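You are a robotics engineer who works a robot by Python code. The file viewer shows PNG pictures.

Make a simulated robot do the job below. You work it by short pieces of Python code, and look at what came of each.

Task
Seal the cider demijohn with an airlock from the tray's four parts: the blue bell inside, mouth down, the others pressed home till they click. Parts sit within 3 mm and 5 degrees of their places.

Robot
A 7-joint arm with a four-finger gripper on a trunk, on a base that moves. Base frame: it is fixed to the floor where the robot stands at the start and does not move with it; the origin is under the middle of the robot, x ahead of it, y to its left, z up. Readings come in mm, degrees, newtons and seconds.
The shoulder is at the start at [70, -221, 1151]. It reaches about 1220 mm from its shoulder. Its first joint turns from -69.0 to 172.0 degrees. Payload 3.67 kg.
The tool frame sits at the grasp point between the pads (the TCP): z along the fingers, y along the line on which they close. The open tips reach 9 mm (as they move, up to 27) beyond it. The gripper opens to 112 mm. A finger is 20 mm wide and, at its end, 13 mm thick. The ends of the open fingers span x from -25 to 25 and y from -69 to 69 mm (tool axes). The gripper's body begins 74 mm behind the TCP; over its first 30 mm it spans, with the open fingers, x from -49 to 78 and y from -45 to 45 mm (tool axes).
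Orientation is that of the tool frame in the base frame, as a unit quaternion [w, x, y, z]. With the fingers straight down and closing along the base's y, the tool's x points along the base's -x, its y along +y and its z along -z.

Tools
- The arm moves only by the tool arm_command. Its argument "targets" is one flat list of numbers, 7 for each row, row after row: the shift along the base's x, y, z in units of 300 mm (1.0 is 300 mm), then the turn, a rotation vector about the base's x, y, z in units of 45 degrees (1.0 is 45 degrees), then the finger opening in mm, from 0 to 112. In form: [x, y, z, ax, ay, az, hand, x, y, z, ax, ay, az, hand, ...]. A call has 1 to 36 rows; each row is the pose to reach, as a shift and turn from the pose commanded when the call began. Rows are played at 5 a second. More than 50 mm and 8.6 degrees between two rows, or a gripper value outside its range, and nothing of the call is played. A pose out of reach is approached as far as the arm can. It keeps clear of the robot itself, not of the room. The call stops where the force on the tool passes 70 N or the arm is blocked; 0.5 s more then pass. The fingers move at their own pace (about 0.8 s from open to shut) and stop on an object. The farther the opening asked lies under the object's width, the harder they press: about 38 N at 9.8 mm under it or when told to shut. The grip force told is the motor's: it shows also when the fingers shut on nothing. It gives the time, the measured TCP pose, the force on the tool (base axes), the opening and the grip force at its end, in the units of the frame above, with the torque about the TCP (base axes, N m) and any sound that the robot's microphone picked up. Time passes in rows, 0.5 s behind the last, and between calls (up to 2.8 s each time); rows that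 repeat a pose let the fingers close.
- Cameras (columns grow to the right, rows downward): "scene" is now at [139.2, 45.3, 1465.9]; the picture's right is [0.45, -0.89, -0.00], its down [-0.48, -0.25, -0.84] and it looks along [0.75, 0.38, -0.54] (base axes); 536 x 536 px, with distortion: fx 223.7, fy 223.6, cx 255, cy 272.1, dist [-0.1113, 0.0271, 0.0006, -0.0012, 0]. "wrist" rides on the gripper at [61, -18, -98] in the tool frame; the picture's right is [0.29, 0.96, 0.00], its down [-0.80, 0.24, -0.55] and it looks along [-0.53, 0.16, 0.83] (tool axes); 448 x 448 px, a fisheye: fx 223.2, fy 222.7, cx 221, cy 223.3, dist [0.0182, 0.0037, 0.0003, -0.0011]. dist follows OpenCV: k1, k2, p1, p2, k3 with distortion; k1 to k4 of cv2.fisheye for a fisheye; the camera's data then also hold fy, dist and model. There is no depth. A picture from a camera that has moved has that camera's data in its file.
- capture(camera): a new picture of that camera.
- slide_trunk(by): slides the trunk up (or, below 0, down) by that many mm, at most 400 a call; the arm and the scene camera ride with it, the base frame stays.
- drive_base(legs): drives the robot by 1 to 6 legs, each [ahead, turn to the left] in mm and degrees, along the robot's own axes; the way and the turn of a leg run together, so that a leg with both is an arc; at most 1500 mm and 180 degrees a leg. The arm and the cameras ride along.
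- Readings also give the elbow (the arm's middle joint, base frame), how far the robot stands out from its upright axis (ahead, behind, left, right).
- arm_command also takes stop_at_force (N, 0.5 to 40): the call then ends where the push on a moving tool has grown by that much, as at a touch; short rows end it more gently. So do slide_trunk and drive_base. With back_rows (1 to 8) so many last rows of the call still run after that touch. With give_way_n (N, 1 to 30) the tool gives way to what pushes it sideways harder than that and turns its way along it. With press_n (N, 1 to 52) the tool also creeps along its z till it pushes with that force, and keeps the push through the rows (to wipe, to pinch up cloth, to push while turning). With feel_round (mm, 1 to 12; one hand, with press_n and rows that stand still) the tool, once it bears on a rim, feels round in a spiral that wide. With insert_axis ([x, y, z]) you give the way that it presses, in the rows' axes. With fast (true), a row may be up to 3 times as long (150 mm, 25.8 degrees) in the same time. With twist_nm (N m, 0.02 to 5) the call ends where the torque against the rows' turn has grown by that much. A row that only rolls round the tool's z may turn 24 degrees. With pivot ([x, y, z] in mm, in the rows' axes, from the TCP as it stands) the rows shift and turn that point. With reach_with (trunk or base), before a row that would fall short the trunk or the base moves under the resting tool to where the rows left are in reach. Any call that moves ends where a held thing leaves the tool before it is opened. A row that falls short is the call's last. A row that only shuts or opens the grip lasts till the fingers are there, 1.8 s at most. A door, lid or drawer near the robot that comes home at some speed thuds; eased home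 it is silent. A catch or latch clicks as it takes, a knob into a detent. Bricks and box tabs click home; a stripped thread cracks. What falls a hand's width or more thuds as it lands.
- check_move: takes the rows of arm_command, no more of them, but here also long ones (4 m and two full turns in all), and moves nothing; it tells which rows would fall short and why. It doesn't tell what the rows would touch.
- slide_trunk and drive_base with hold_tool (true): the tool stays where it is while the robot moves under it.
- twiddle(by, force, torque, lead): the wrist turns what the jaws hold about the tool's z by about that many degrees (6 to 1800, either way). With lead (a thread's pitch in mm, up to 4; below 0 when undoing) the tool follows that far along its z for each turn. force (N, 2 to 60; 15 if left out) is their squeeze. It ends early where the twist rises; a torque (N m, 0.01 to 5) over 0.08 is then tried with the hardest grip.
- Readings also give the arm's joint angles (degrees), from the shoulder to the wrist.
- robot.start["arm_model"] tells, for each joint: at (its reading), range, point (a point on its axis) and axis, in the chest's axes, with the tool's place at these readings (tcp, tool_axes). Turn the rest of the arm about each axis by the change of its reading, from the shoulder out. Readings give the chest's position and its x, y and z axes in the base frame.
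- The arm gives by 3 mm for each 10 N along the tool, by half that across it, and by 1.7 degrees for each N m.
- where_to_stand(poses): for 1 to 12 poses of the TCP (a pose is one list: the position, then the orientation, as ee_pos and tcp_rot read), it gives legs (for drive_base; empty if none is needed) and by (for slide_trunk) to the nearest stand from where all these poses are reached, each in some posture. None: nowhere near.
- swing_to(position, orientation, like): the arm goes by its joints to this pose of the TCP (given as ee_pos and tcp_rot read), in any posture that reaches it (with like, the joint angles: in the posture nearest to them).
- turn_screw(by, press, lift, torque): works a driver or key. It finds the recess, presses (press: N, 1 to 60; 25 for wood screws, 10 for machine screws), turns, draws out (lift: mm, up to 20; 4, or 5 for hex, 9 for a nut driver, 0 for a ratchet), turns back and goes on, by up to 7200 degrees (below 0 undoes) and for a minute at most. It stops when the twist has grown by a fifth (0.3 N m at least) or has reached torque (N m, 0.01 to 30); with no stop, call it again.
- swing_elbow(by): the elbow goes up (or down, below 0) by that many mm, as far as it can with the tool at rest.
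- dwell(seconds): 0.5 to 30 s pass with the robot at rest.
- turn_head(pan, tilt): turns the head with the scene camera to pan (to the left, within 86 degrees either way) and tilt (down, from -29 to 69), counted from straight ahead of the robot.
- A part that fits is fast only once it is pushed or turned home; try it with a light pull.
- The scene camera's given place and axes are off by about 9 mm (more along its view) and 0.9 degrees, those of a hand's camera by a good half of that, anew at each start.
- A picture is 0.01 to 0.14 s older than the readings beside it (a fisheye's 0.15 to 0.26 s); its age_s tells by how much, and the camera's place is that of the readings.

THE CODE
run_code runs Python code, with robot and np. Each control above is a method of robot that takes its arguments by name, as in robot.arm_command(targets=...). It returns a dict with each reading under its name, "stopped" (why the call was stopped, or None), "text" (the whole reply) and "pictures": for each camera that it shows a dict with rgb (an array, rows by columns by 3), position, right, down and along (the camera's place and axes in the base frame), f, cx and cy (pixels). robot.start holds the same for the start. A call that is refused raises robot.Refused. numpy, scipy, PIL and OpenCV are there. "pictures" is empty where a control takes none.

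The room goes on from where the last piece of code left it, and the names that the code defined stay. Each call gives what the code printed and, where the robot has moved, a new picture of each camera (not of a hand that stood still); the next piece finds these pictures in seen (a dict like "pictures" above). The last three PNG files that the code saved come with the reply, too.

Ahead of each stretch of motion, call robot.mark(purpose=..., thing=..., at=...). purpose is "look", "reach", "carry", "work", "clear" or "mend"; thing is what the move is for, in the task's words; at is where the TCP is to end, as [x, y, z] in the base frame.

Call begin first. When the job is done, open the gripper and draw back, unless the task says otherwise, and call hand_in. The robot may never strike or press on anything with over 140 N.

Request:
begin()

```text
The code runs in /workdir/runs/start0.
t: 0.0
ee_pos: [448.6, 298.5, 1186.9]
tcp_rot: [0.0, 0.0, 1.0, -0.001]
wrist_force: [0.2, 0.1, 0.1]
torque: [-0.02, 0.0, 0.01]
opening: 112.0
grip_force: 0.0
joint angles: [120.3, -0.8, 93.7, 101.0, 120.3, 87.1, -77.9]
elbow: [518.1, -179.0, 1418.1]
trunk travel left (down, up): [-599.0, 241.0]
robot x, y, heading: [1.7, 3.6, 0.2]
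stands out: [606.0, 280.0, 377.0, 300.0]
chest position: [-0.2, 0.9, 1151.6]
chest axes: [[1.0, 0.0, -0.0002], [0.0, 1.0, 0.0001], [0.0002, -0.0001, 1.0]]
head pan, tilt: [27.1, 32.9]
at 0 s; pictures: scene, wrist
```

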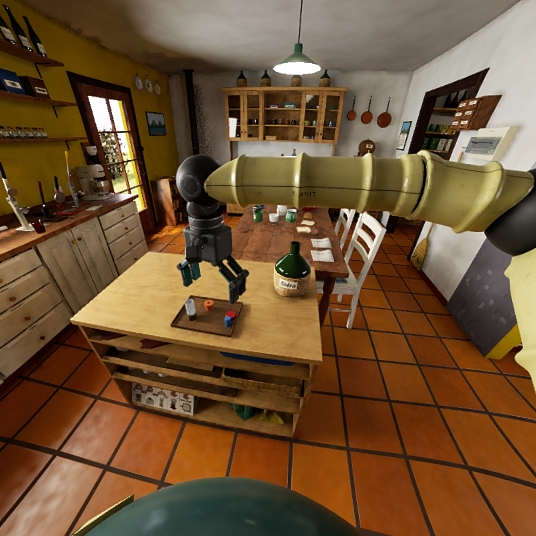

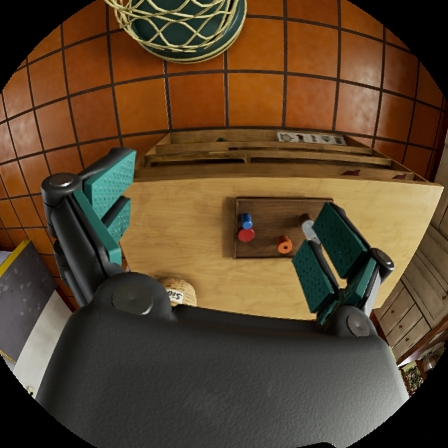

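```python
import cv2
from PIL import Image
print(robot.start.keys())
for k,v in robot.start['pictures'].items():
    print(k,{a:b for a,b in v.items() if a!='rgb'})
print(robot.start['arm_model'])
def crop(p,box,s,name):
    im=Image.fromarray(p['rgb']).crop(box)
    im=im.resize((im.width*s,im.height*s),Image.BICUBIC); im.save(name)
P0=robot.start['pictures']
crop(P0['scene'],(160,230,320,350),7,'a.png')
crop(P0['wrist'],(220,180,340,280),8,'b.png')
```

```text
dict_keys(['stopped', 'text', 't', 'ee_pos', 'tcp_rot', 'wrist_force', 'torque', 'opening', 'grip_force', 'joint angles', 'elbow', 'trunk travel left (down, up)', 'robot x, y, heading', 'stands out', 'chest position', 'chest axes', 'head pan, tilt', 'pictures', 'arm_model'])
scene {'position': array([ 139.2,   45.3, 1465.9]), 'right': array([ 4.549e-01, -8.905e-01, -1.000e-04]), 'down': array([-0.484 , -0.2471, -0.8394]), 'along': array([ 0.7475,  0.3819, -0.5435]), 'f': 223.7, 'cx': 255.0, 'cy': 272.1, 'fy': 223.6, 'dist': array([-0.1113,  0.0271,  0.0006, -0.0012,  0.    ]), 'model': 'radial', 'age_s': 0.016}
wrist {'position': array([ 386.9,  279.3, 1287. ]), 'right': array([-0.2878,  0.9576,  0.0016]), 'down': array([0.7984, 0.239 , 0.5527]), 'along': array([ 0.529 ,  0.1603, -0.8333]), 'f': 223.2, 'cx': 221.0, 'cy': 223.3, 'fy': 222.7, 'dist': array([ 0.0182,  0.0037,  0.0003, -0.0011]), 'model': 'fisheye', 'age_s': 0.228}
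{'at': [120.29, -0.82, 93.65, 101.04, 120.28, 87.14, -77.87], 'range': [[-66.0, 170.0], [-23.0, 147.0], [-147.0, 147.0], [2.0, 144.0], [-164.0, 164.0], [-115.0, 115.0], [-172.0, 172.0]], 'point': [[69.8, -136.1, 0.1], [69.8, -221.4, 0.1], [204.5, -219.2, 78.8], [517.1, -177.4, 264.2], [515.7, -19.9, 275.0], [447.4, 298.9, 258.7], [447.5, 298.9, 203.7]], 'axis': [[0.0, -1.0, 0.0001], [0.5045, -0.0001, -0.8634], [0.8633, 0.0144, 0.5045], [-0.5027, -0.0636, 0.8621], [-0.209, 0.9766, -0.0498], [-0.9778, -0.2093, -0.0007], [0.0007, 0.0002, -1.0]], 'slides': [False, False, False, False, False, False, False], 'tcp': [447.6, 298.9, 37.2], 'tool_axes': [[-1.0, 0.0009, -0.0007], [0.0009, 1.0, 0.0002], [0.0007, 0.0002, -1.0]]}
at 0 s; pictures: a.png, b.png
```

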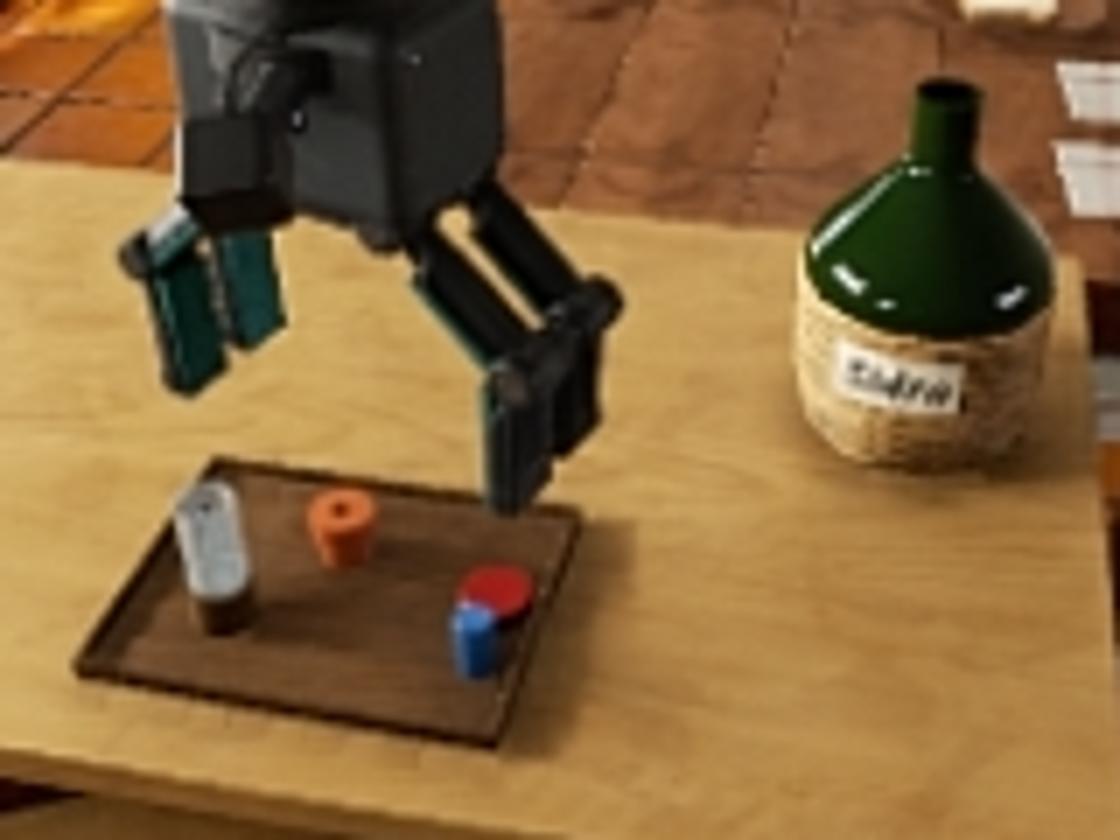

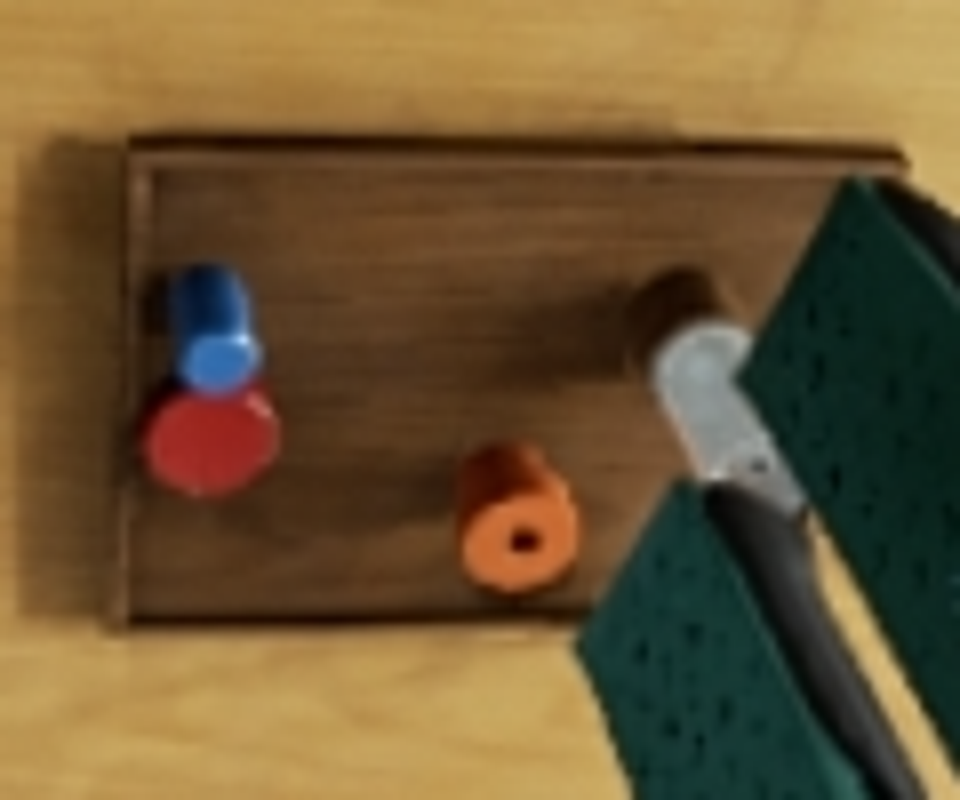

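```python
from scipy.spatial.transform import Rotation as Rot
from scipy.optimize import least_squares
np.set_printoptions(precision=2,suppress=True)
def Kof(p): return np.array([[p['f'],0,p['cx']],[0,p['fy'],p['cy']],[0,0,1.]])
def Rof(p): return np.stack([p['right'],p['down'],p['along']],1)
def ray(p,uv):
    uv=np.array(uv,float).reshape(-1,1,2)
    if p['model']=='fisheye': n=cv2.fisheye.undistortPoints(uv,Kof(p),np.array(p['dist'],float))
    else: n=cv2.undistortPointsIter(uv,Kof(p),np.array(p['dist'],float),None,None,(3,100,1e-9))
    n=n.reshape(-1,2); d=np.c_[n,np.ones(len(n))]@Rof(p).T
    d/=np.linalg.norm(d,axis=1)[:,None]
    return d.squeeze()
def proj(p,X):
    X=np.array(X,float).reshape(-1,3); c=(X-p['position'])@Rof(p)
    if p['model']=='fisheye': u,_=cv2.fisheye.projectPoints(c.reshape(-1,1,3),np.zeros(3),np.zeros(3),Kof(p),np.array(p['dist'],float))
    else: u,_=cv2.projectPoints(c.reshape(-1,1,3),np.zeros(3),np.zeros(3),Kof(p),np.array(p['dist'],float))
    return u.reshape(-1,2).squeeze()
def tri(obs):
    A=np.zeros((3,3));b=np.zeros(3);L=[]
    for p,uv in obs:
        d=ray(p,uv);M=np.eye(3)-np.outer(d,d);A+=M;b+=M@p['position'];L.append((M,p['position']))
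    X=np.linalg.solve(A,b);return X,np.array([np.linalg.norm(M@(X-o)) for M,o in L])
def onz(p,uv,z):
    d=ray(p,uv);return p['position']+d*((z-p['position'][2])/d[...,2])[...,None]
S=lambda x,y:(160+x/7-.5,230+y/7-.5); W=lambda x,y:(220+x/8-.5,180+y/8-.5)
for n,a,b in [('bung',S(340,510),W(523,541)),('bell',S(474,612),W(220,366)),('lid',S(497,588),W(212,442)),('body',S(205,507),W(760,466)),('tray1',S(497,742),W(128,152)),('tray2',S(582,513),W(112,632)),('tray3',S(75,664),W(908,165))]:
    print(n,*tri([(P0['scene'],a),(P0['wrist'],b)]))
for z in (850,870,890): print(onz(P0['scene'],S(915,410),z))
for z in (1050,1100,1150): print(onz(P0['scene'],S(950,92),z))
```

```text
bung [683.59 542.25 855.42] [1.1 1.1]
bell [644.4  421.31 860.43] [1.33 1.33]
lid [690.48 438.26 831.84] [0.71 0.71]
body [605.47 569.1  905.69] [0.81 0.81]
tray1 [606.86 384.65 813.69] [2.97 2.97]
tray2 [797.22 442.38 806.94] [1.73 1.73]
tray3 [530.78 617.37 827.64] [0.59 0.59]
[939.79 273.29 850.  ]
[913.79 265.89 870.  ]
[887.79 258.49 890.  ]
[ 999.41  289.26 1050.  ]
[ 895.99  259.93 1100.  ]
[ 792.58  230.6  1150.  ]
at 0 s; pictures: none, as the robot has not moved
```

```python
crop(P0['scene'],(50,220,350,460),4,'a.png')
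crop(P0['scene'],(265,232,325,302),14,'b.png')
for uv in [(70,320),(322,361),(315,267),(149,252)]: print(onz(P0['scene'],uv,800))
for uv in [(133,181),(300,177),(443,186)]: print('w',onz(P0['wrist'],uv,800))
print(tri([(P0['scene'],(70,320)),(P0['wrist'],(443,186))]))
for uv in [(293,439),(128,403)]: print('floor',onz(P0['scene'],uv,0))
q=[0,0,1,0]
print(robot.where_to_stand(poses=[[1000,290,1230]+q,[1000,290,1050]+q,[605,569,880]+q,[683,542,840]+q,[690,438,825]+q]))
```

```text
[ 347.93 1055.61  800.  ]
[657.41  50.07 800.  ]
[1259.4   231.49  800.  ]
[ 955.68 1241.42  800.  ]
w [638.37 129.95 800.  ]
w [512.47 517.1  800.  ]
w [ 335.17 1049.03  800.  ]
(array([ 338.18, 1008.1 ,  828.59]), array([2.28, 2.28]))
floor [678.55  73.79   0.  ]
floor [ 369.13 1097.69    0.  ]
{'stopped': None, 'text': 'legs: [[0.0, 45.0], [318.2, 0.0], [0.0, -45.0]]\nby: 0.0', 'legs': [[0.0, 45.0], [318.2, 0.0], [0.0, -45.0]], 'by': 0.0, 'pictures': {}}
at 0 s; pictures: scene, wrist, a.png, b.png
```

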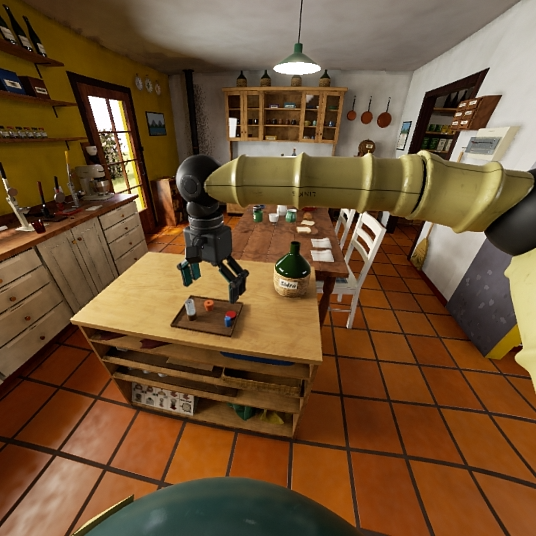

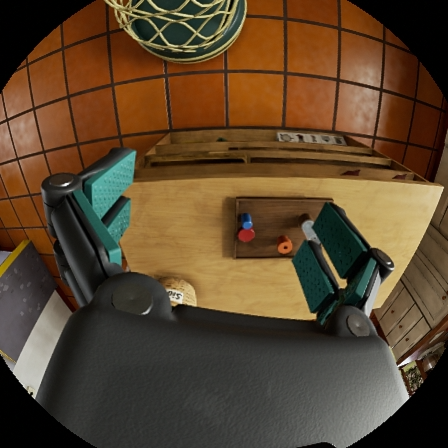

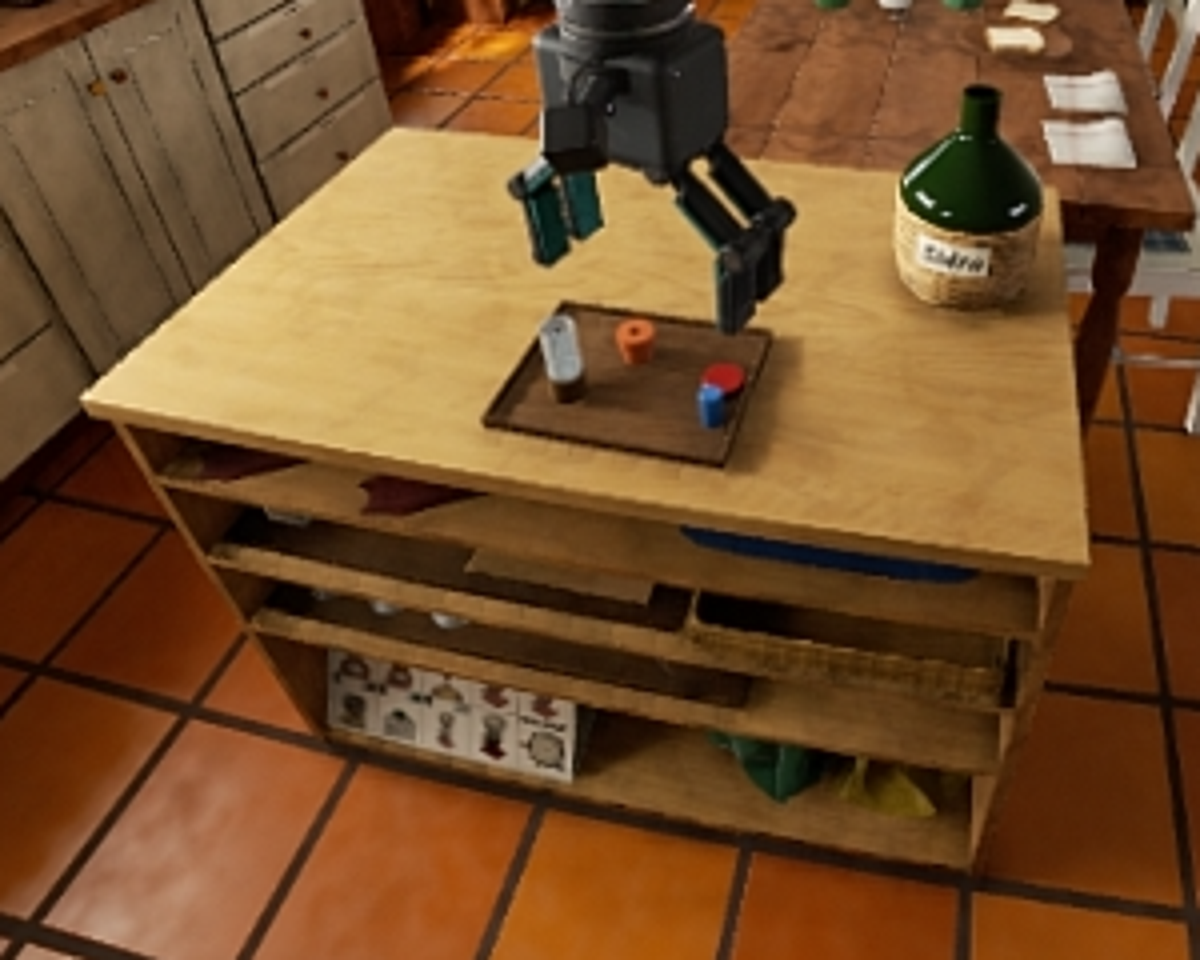

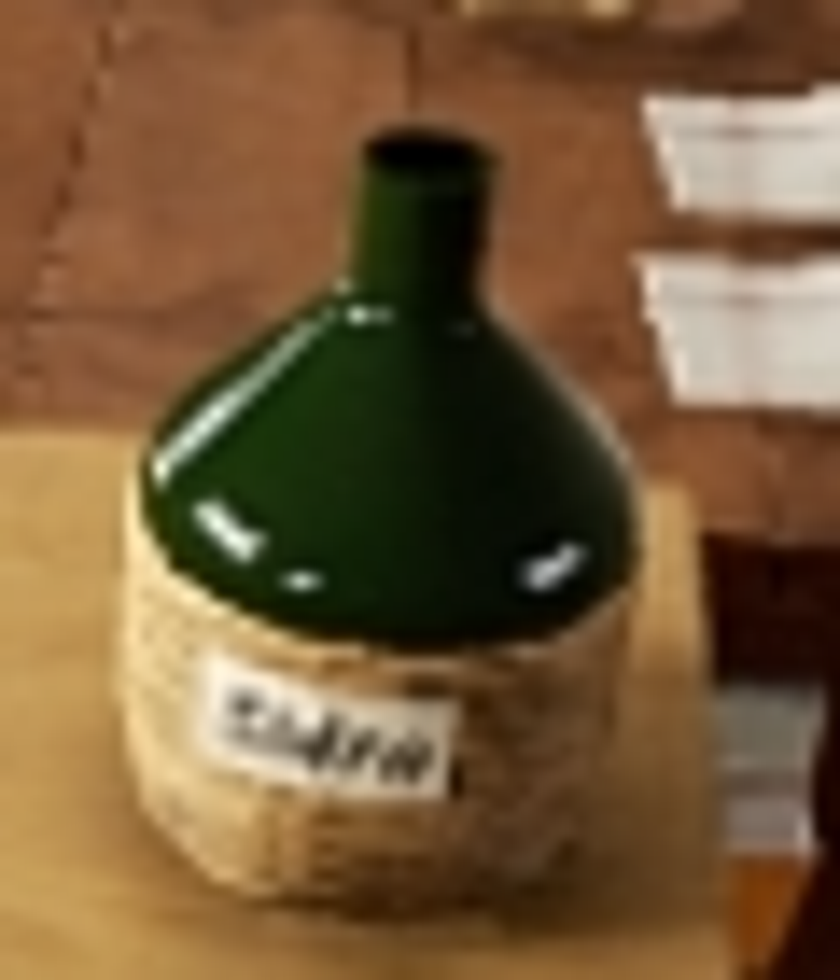

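```python
for z in (0,100,200): print(onz(P0['wrist'],(190,62),z),onz(P0['wrist'],(235,42),z))
PICS={'s0':P0['scene'],'w0':P0['wrist']}; RD={'0':robot.start}
robot.mark(purpose='reach',thing='bung',at=[313,613,1187])
r=robot.drive_base(legs=[[230,42]])
print(r['text'])
```

```text
[266.11  73.51   0.  ] [ 91.25 268.96   0.  ]
[275.49  89.5  100.  ] [114.22 269.77 100.  ]
[284.88 105.49 200.  ] [137.19 270.57 200.  ]
t: 2.6
ee_pos: [347.0, 603.0, 1187.5]
tcp_rot: [-0.001, -0.357, 0.934, 0.001]
wrist_force: [0.4, 0.1, -0.3]
torque: [0.01, 0.0, -0.01]
opening: 112.0
grip_force: 0.0
joint angles: [120.3, -0.8, 93.7, 101.0, 120.3, 87.2, -77.9]
elbow: [718.7, 294.5, 1414.6]
trunk travel left (down, up): [-599.0, 241.0]
robot x, y, heading: [213.5, 84.0, 42.1]
stands out: [607.0, 280.0, 377.0, 300.0]
chest position: [213.0, 82.1, 1151.5]
chest axes: [[0.7448, 0.6673, -0.0006], [-0.6673, 0.7448, -0.0001], [0.0004, 0.0004, 1.0]]
head pan, tilt: [27.1, 32.9]
at 3 s; pictures: scene, wrist
```

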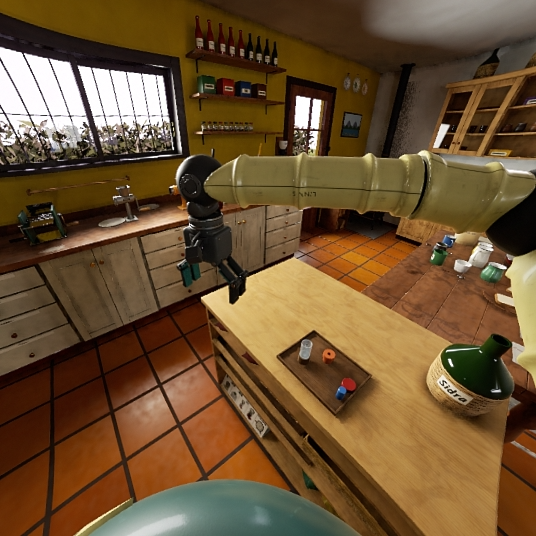

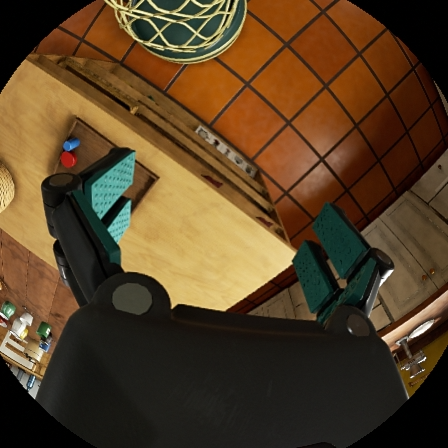

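```python
PICS['s1']=seen['scene'];PICS['w1']=seen['wrist'];RD['1']=r
robot.mark(purpose='look',thing='tray and demijohn',at=list(r['ee_pos']))
r=robot.turn_head(pan=-12,tilt=46)
print(r['text'])
def avg(cam,n=4):
    ps=[robot.capture(camera=cam) for _ in range(n)]
    p=dict(ps[-1]['pictures'][cam]); p['rgb']=np.mean([q['pictures'][cam]['rgb'] for q in ps],0).round().astype(np.uint8); return p
PICS['s2']=avg('scene')
print({a:b for a,b in PICS['s2'].items() if a!='rgb'})
def zoom(p,X,half,s,name,gamma=1):
    u=proj(p,X) if len(X)==3 else X
    x0,y0=int(round(u[0]))-half,int(round(u[1]))-half
    a=(255*(p['rgb']/255.)**gamma).astype(np.uint8)
    im=Image.fromarray(a).crop((x0,y0,x0+2*half,y0+2*half)).resize((2*half*s,2*half*s),Image.BICUBIC); im.save(name)
    print(name,'origin',x0,y0,'scale',s)
    return lambda x,y:(x0+x/s-.5,y0+y/s-.5)
Za=zoom(PICS['s2'],[660,500,840],55,9,'a.png'); Zb=zoom(PICS['s2'],[1000,290,950],50,10,'b.png',.7)
```

```text
t: 4.1
ee_pos: [346.5, 602.1, 1187.8]
tcp_rot: [-0.001, -0.357, 0.934, 0.001]
wrist_force: [-0.1, -0.3, 0.6]
torque: [0.05, 0.01, -0.02]
opening: 112.0
grip_force: 0.0
joint angles: [120.3, -0.8, 93.7, 101.0, 120.3, 87.1, -77.9]
elbow: [715.5, 293.8, 1416.6]
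trunk travel left (down, up): [-599.0, 241.0]
robot x, y, heading: [213.2, 83.8, 42.1]
stands out: [606.0, 280.0, 377.0, 300.0]
chest position: [211.4, 80.4, 1151.5]
chest axes: [[0.7445, 0.6676, -0.0002], [-0.6676, 0.7445, 0.0001], [0.0002, 0.0, 1.0]]
head pan, tilt: [-11.9, 46.0]
{'position': array([ 327.5,  159. , 1444.2]), 'right': array([ 0.5 , -0.87, -0.  ]), 'down': array([-0.62, -0.36, -0.69]), 'along': array([ 0.6 ,  0.35, -0.72]), 'f': 223.7, 'cx': 255.0, 'cy': 272.1, 'fy': 223.6, 'dist': array([-0.11,  0.03,  0.  , -0.  ,  0.  ]), 'model': 'radial', 'age_s': 0.039}
a.png origin 162 244 scale 9
b.png origin 266 188 scale 10
at 4 s; pictures: scene, wrist, a.png, b.png
```

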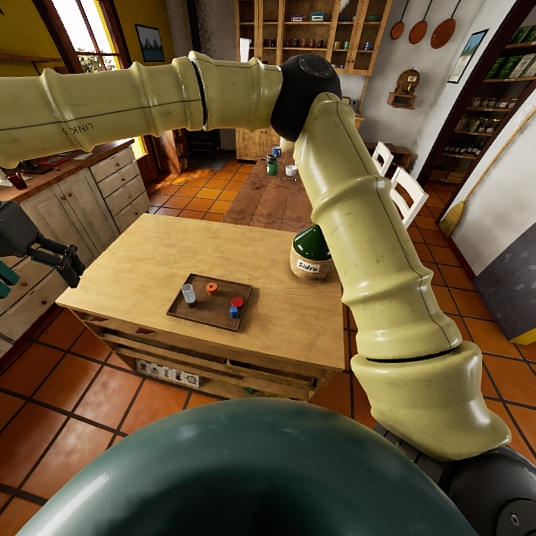

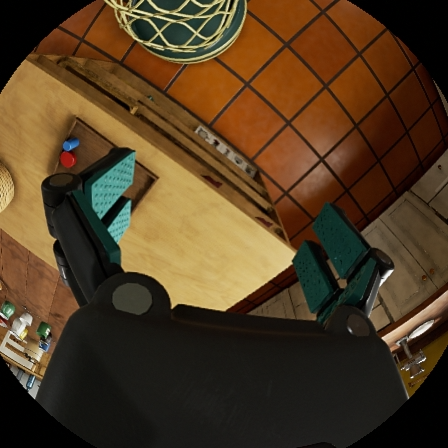

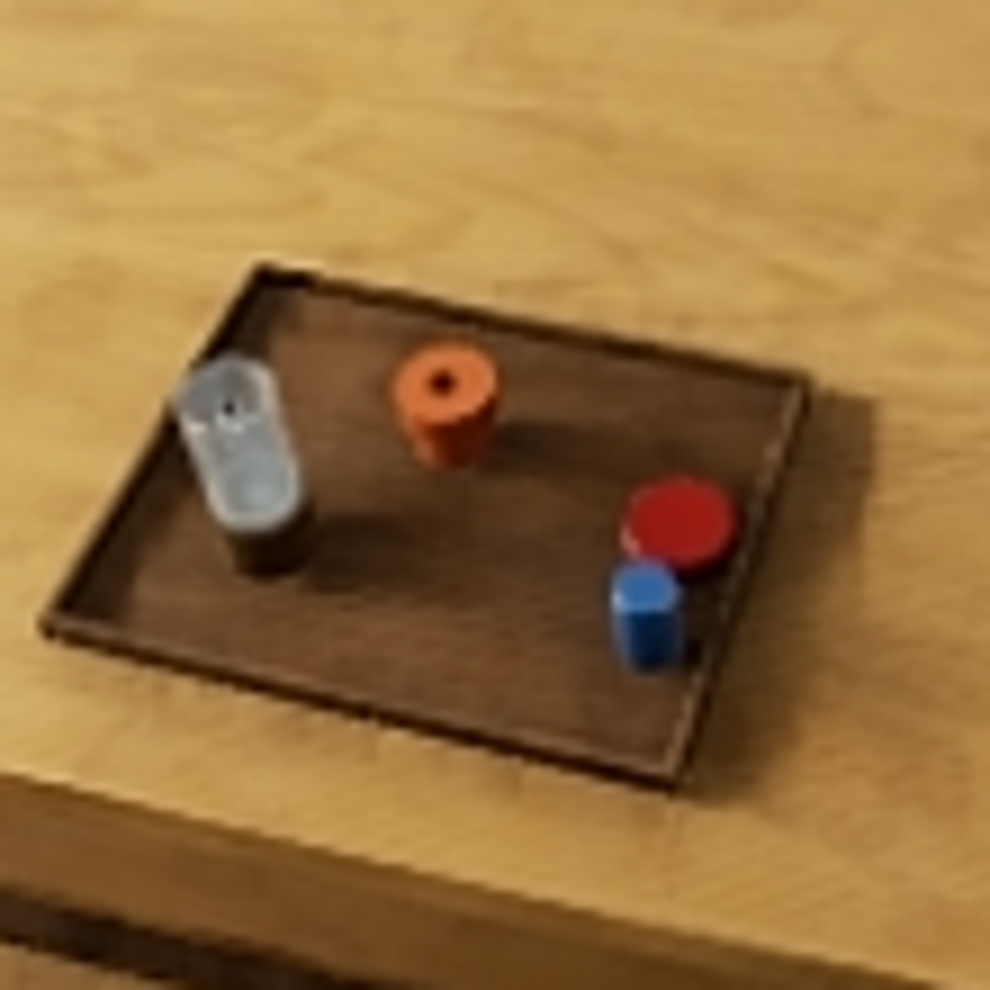

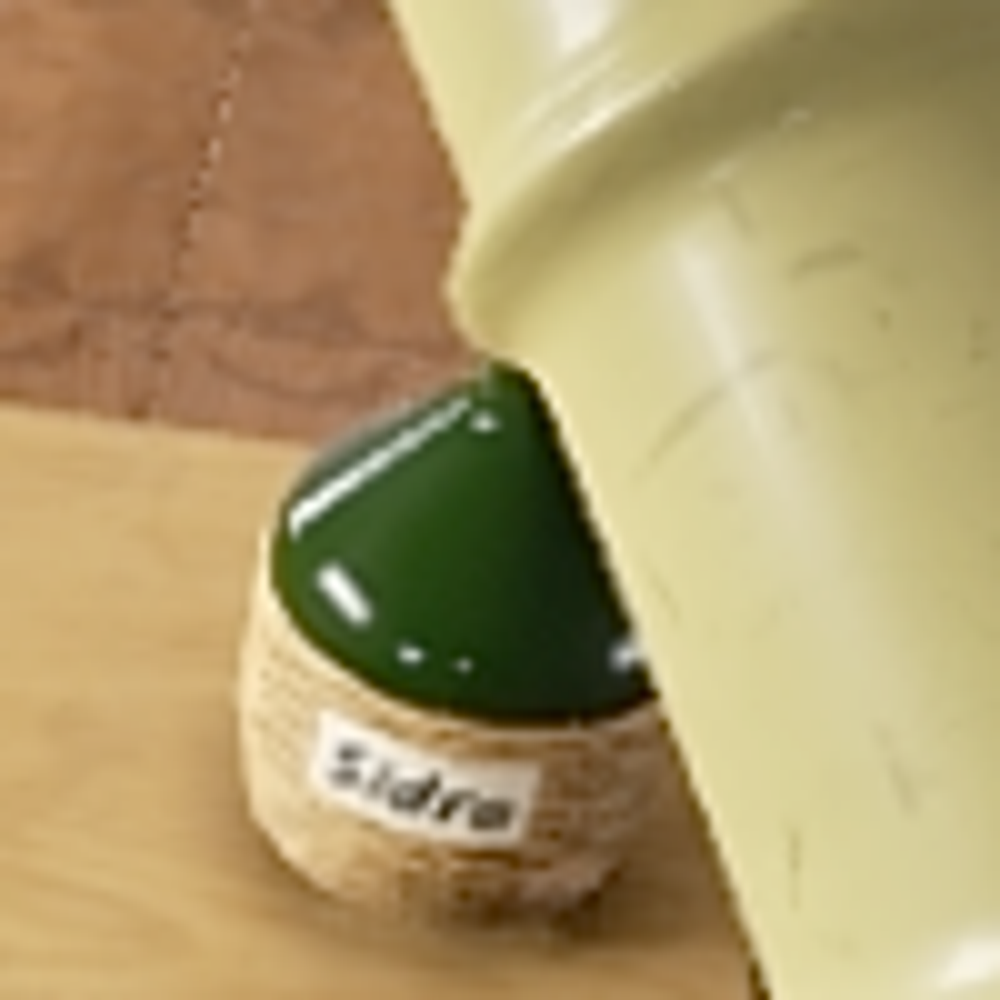

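```python
for n,a,b,c in [('bung',S(340,510),W(523,541),Za(443,382)),('bell',S(474,612),W(220,366),Za(646,585)),('lid',S(497,588),W(212,442),Za(679,522)),('body',S(205,507),W(760,466),Za(229,407)),('tray1',S(497,742),W(128,152),Za(680,780)),('tray2',S(582,513),W(112,632),Za(812,376)),('tray3',S(75,664),W(908,165),Za(38,622))]:
    print(n,*tri([(P0['scene'],a),(P0['wrist'],b),(PICS['s2'],c)]))
Zb=zoom(PICS['s1'],[475,372],50,10,'b.png',.7)
print(tri([(PICS['s0'],(265+430/14-.5,232+155/14-.5)),(PICS['s1'],(501.5,341))]))
```

```text
bung [687.8  545.69 850.57] [1.41 1.07 0.69]
bell [643.86 420.69 860.95] [1.44 1.31 0.69]
lid [688.91 437.41 833.56] [0.55 0.96 0.43]
body [609.34 572.72 900.83] [1.48 0.79 1.37]
tray1 [606.24 384.46 814.46] [2.78 3.15 0.37]
tray2 [792.84 440.55 811.13] [1.42 2.22 0.87]
tray3 [533.56 621.52 823.31] [0.45 1.64 1.61]
b.png origin 425 322 scale 10
(array([ 974.73,  284.89, 1058.3 ]), array([4.13, 4.13]))
at 4 s; pictures: b.png
```

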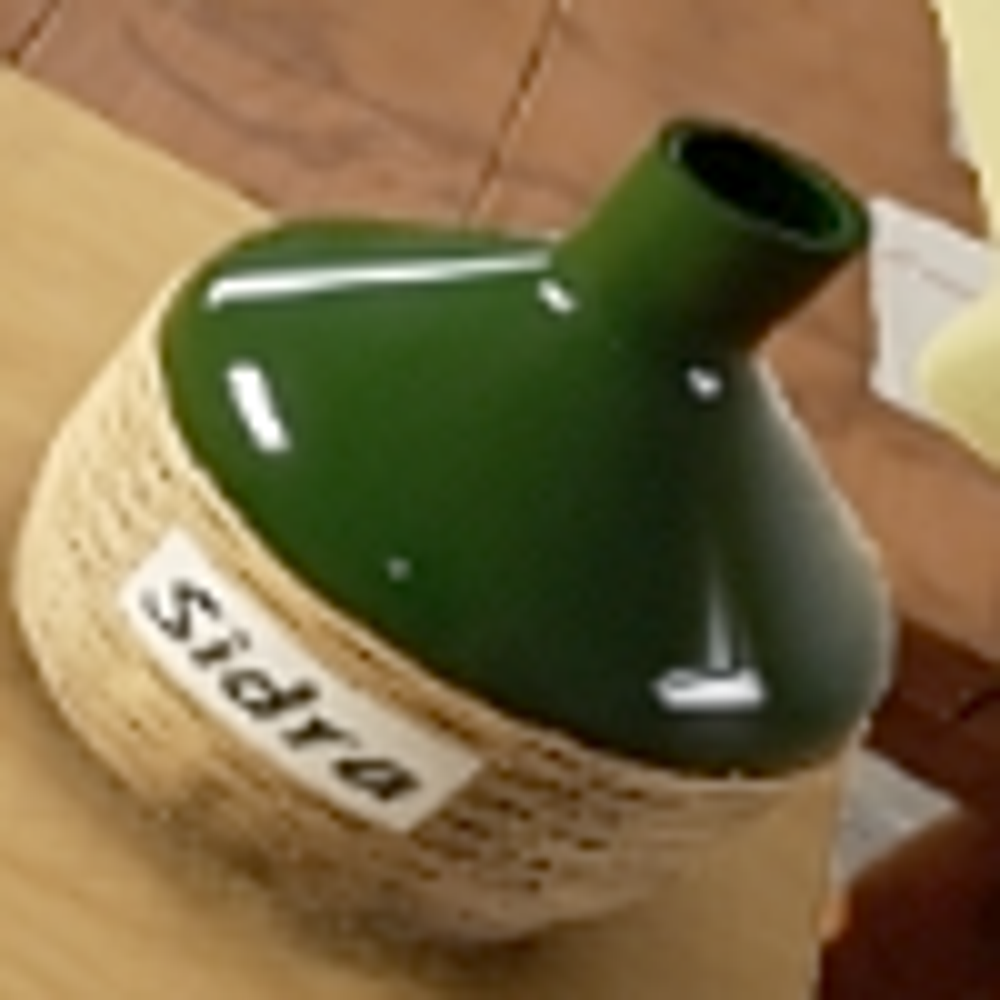

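```python
print(tri([(PICS['s0'],(265+430/14-.5,232+155/14-.5)),(PICS['s1'],Zb(764,184))]))
def Rq(q): return Rot.from_quat([q[1],q[2],q[3],q[0]])
def Ryaw(y): return Rot.from_euler('z',y,degrees=True)*Rq([0,0,1,0])
last=r
def rows_for(way,yaw=None,op=None,step=42,p0=None,R0=None,op0=None,ease=True,Rt=None):
    p0=np.array(last['ee_pos'] if p0 is None else p0,float); R0=Rq(last['tcp_rot']) if R0 is None else R0
    pts=np.array([p0]+[np.array(w,float) for w in way])
    # round the corners
    if len(pts)>2:
        out=[pts[0]]
        for i in range(1,len(pts)-1):
            a,b,c=pts[i-1],pts[i],pts[i+1]
            d=min(50,.45*np.linalg.norm(a-b),.45*np.linalg.norm(c-b))
            A=b+(a-b)/np.linalg.norm(a-b)*d;C=b+(c-b)/np.linalg.norm(c-b)*d
            out+=[(1-t)**2*A+2*t*(1-t)*b+t*t*C for t in np.linspace(0,1,12)]
        pts=np.array(out+[pts[-1]])
    s=np.r_[0,np.cumsum(np.linalg.norm(np.diff(pts,axis=0),axis=1))]
    if Rt is None and yaw is not None: Rt=Ryaw(yaw)
    rv=np.zeros(3) if Rt is None else (Rt*R0.inv()).as_rotvec(degrees=True)
    n=1
    while True:
        w=np.array([min(1,(i+1)/2.5,(n-i)/2.5) for i in range(n)]) if ease else np.ones(n); w=w/w.sum()
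        if w.max()*s[-1]<=step and w.max()*np.linalg.norm(rv)<=8: break
        n+=1
    rows=[]
    for t in np.cumsum(w):
        p=np.array([np.interp(t*s[-1],s,pts[:,k]) for k in range(3)])
        rows.append(list((p-p0)/300)+list(rv*t/45)+[op])
    return rows
flat=lambda rows:[float(x) for r_ in rows for x in r_]
def act(rows,**k):
    global last
    last=robot.arm_command(targets=flat(rows),**k)
    print('\n'.join(l for l in last['text'].split('\n') if not l.startswith(('chest','head','stands','robot x','trunk','elbow'))))
    return last
p0=np.array(last['ee_pos']);R0=Rq(last['tcp_rot'])
rows=[]
for p,y in [([688,545,980],17),([688,545,865],17),([688,545,1000],17),([900,350,1170],17),([975,285,1090],17),([975,285,1270],17),([609,572,1000],17),([609,572,900],17),([644,421,870],17),([689,437,845],17),([975,285,1270],17)]:
    rows.append(list((np.array(p)-p0)/300)+list((Ryaw(y)*R0.inv()).as_rotvec(degrees=True)/45)+[60])
print(robot.check_move(targets=flat(rows))['text'])
```

```text
(array([ 988.32,  288.68, 1051.82]), array([4.03, 4.03]))
every row is in reach
at 4 s; pictures: scene, wrist
```

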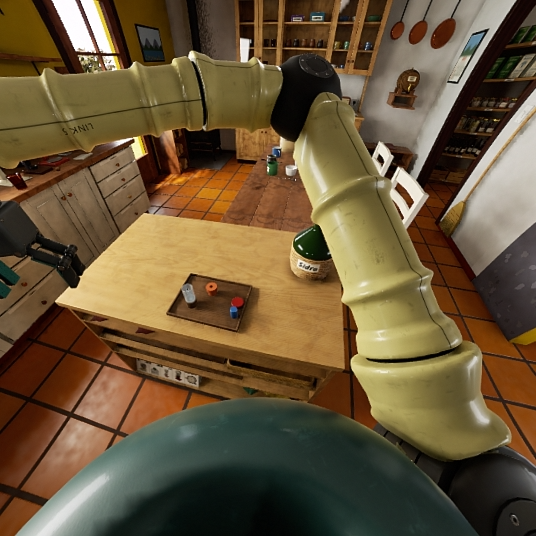

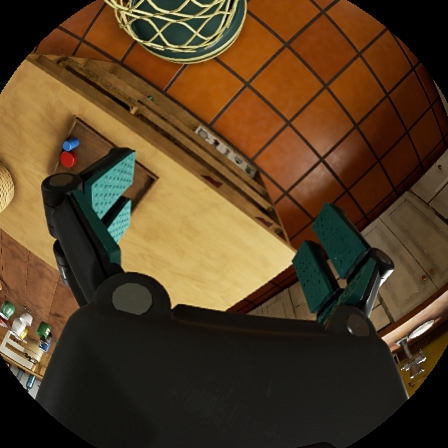

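```python
PICS['w2']=avg('wrist');RD['2']=last
robot.mark(purpose='reach',thing='bung',at=[686,544,970])
act(rows_for([[640,550,1070],[686,544,970]],yaw=17,op=66))
def snap(k):
    PICS['w'+k]=avg('wrist');PICS['s'+k]=avg('scene');RD[k]=last
    Image.fromarray(PICS['w'+k]['rgb']).crop((60,40,400,340)).resize((1020,900),Image.BICUBIC).save('w.png')
snap('3')
```

```text
t: 6.9
ee_pos: [686.2, 543.4, 970.7]
tcp_rot: [0.0, -0.15, 0.989, -0.001]
wrist_force: [-0.7, 0.2, -0.1]
torque: [0.03, -0.02, -0.04]
opening: 65.7
grip_force: 0.1
joint angles: [106.9, 26.9, 74.6, 108.6, 102.0, 78.5, -77.0]
joints allow a turn about the tool's z of: [290.0, -90.0]
at 7 s; pictures: scene, wrist, w.png
```

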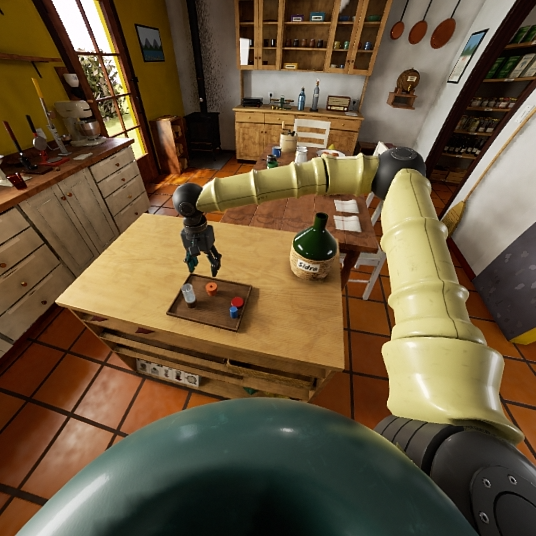

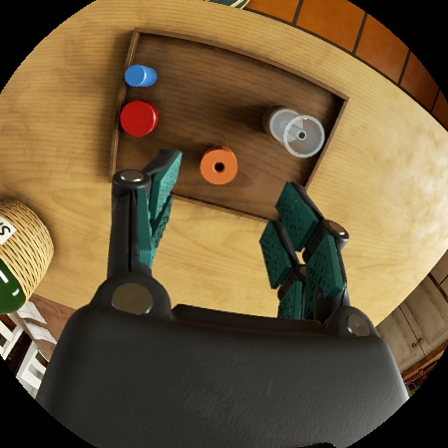

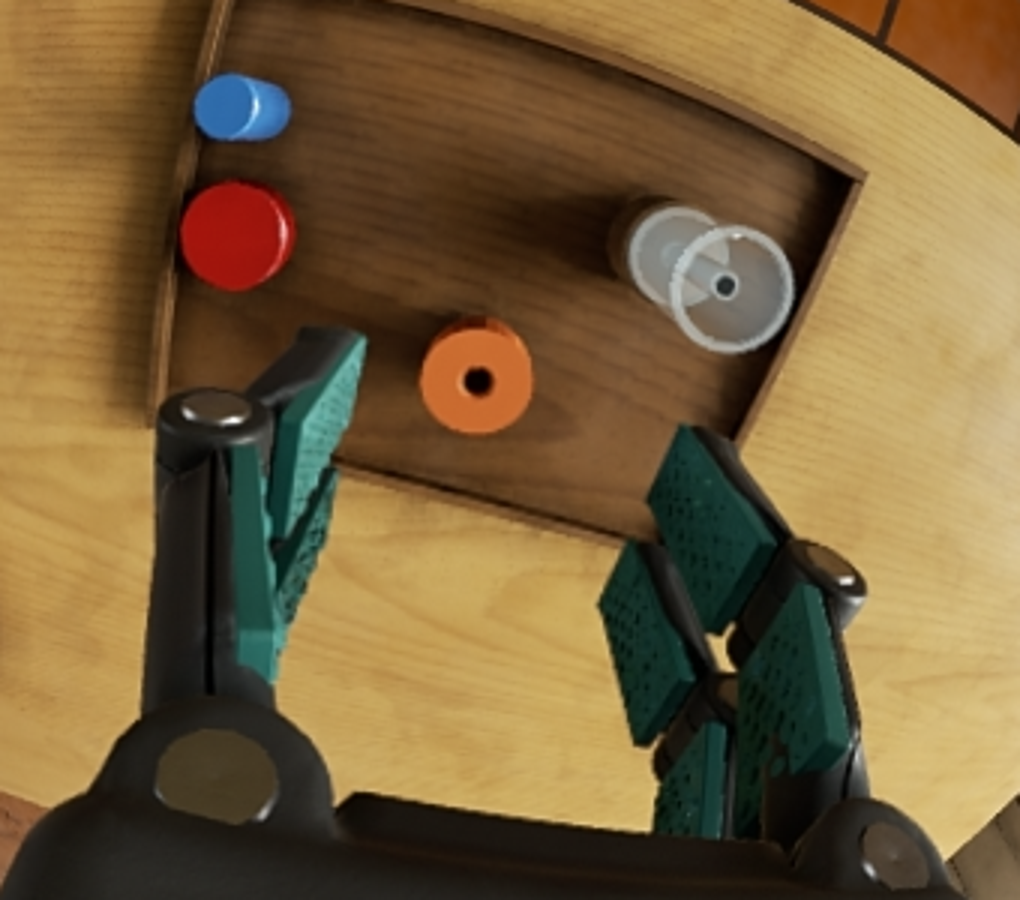

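```python
np.set_printoptions(precision=3,suppress=True)
for k in '0123':
    p=PICS['w'+k];R=Rq(RD[k]['tcp_rot']).as_matrix()
    print(k,R.T@(p['position']-RD[k]['ee_pos']),(R.T@Rof(p)).T.ravel())
V=lambda x,y:(60+x/3-.5,40+y/3-.5)
for n,a,b,c,d in [('bung',S(340,510),W(523,541),Za(443,382),V(478,381)),('bell',S(474,612),W(220,366),Za(646,585),V(224,107)),('lid',S(497,588),W(212,442),Za(679,522),V(233,236)),('body',S(205,507),W(760,466),Za(229,407),V(724,286)),('tray3',S(75,664),W(908,165),Za(38,622),V(869,174))]:
    print(n,*tri([(P0['scene'],a),(P0['wrist'],b),(PICS['s2'],c),(PICS['w3'],d)]),'| wrist only',*tri([(P0['wrist'],b),(PICS['w3'],d)]))
Z1=zoom(PICS['w3'],[235,215],85,7,'a.png',.7)
Z2=zoom(PICS['w0'],[225,230],140,4,'b.png',.7)
Z3=zoom(PICS['s3'],[980,285,1030],25,16,'c.png',.6)
```

```text
0 [  61.7    -19.4   -100.061] [ 0.288  0.958 -0.004 -0.798  0.238 -0.553 -0.529  0.162  0.833]
1 [ 60.092 -19.065 -98.78 ] [ 0.288  0.958  0.003 -0.796  0.242 -0.555 -0.532  0.157  0.832]
2 [ 61.633 -18.087 -99.176] [ 0.289  0.957  0.002 -0.797  0.242 -0.554 -0.531  0.159  0.833]
3 [ 60.727 -16.948 -97.548] [ 0.288  0.958  0.    -0.796  0.24  -0.556 -0.532  0.16   0.831]
bung [697.479 553.31  838.751] [2.724 1.671 1.556 3.601] | wrist only [700.893 553.718 833.563] [1.766 1.766]
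bell [657.204 428.535 843.058] [3.649 2.109 3.462 4.767] | wrist only [660.385 426.627 839.506] [2.14 2.14]
lid [702.767 445.428 816.133] [2.445 1.984 3.55  4.309] | wrist only [706.504 444.111 812.028] [2.014 2.014]
body [620.734 585.825 883.606] [3.584 1.98  1.31  2.954] | wrist only [621.798 587.146 878.5  ] [1.607 1.607]
tray3 [539.587 632.17  809.313] [2.292 2.98  0.83  1.419] | wrist only [538.633 634.324 803.275] [0.247 0.247]
a.png origin 150 130 scale 7
b.png origin 85 90 scale 4
c.png origin 295 198 scale 16
at 7 s; pictures: a.png, b.png, c.png
```

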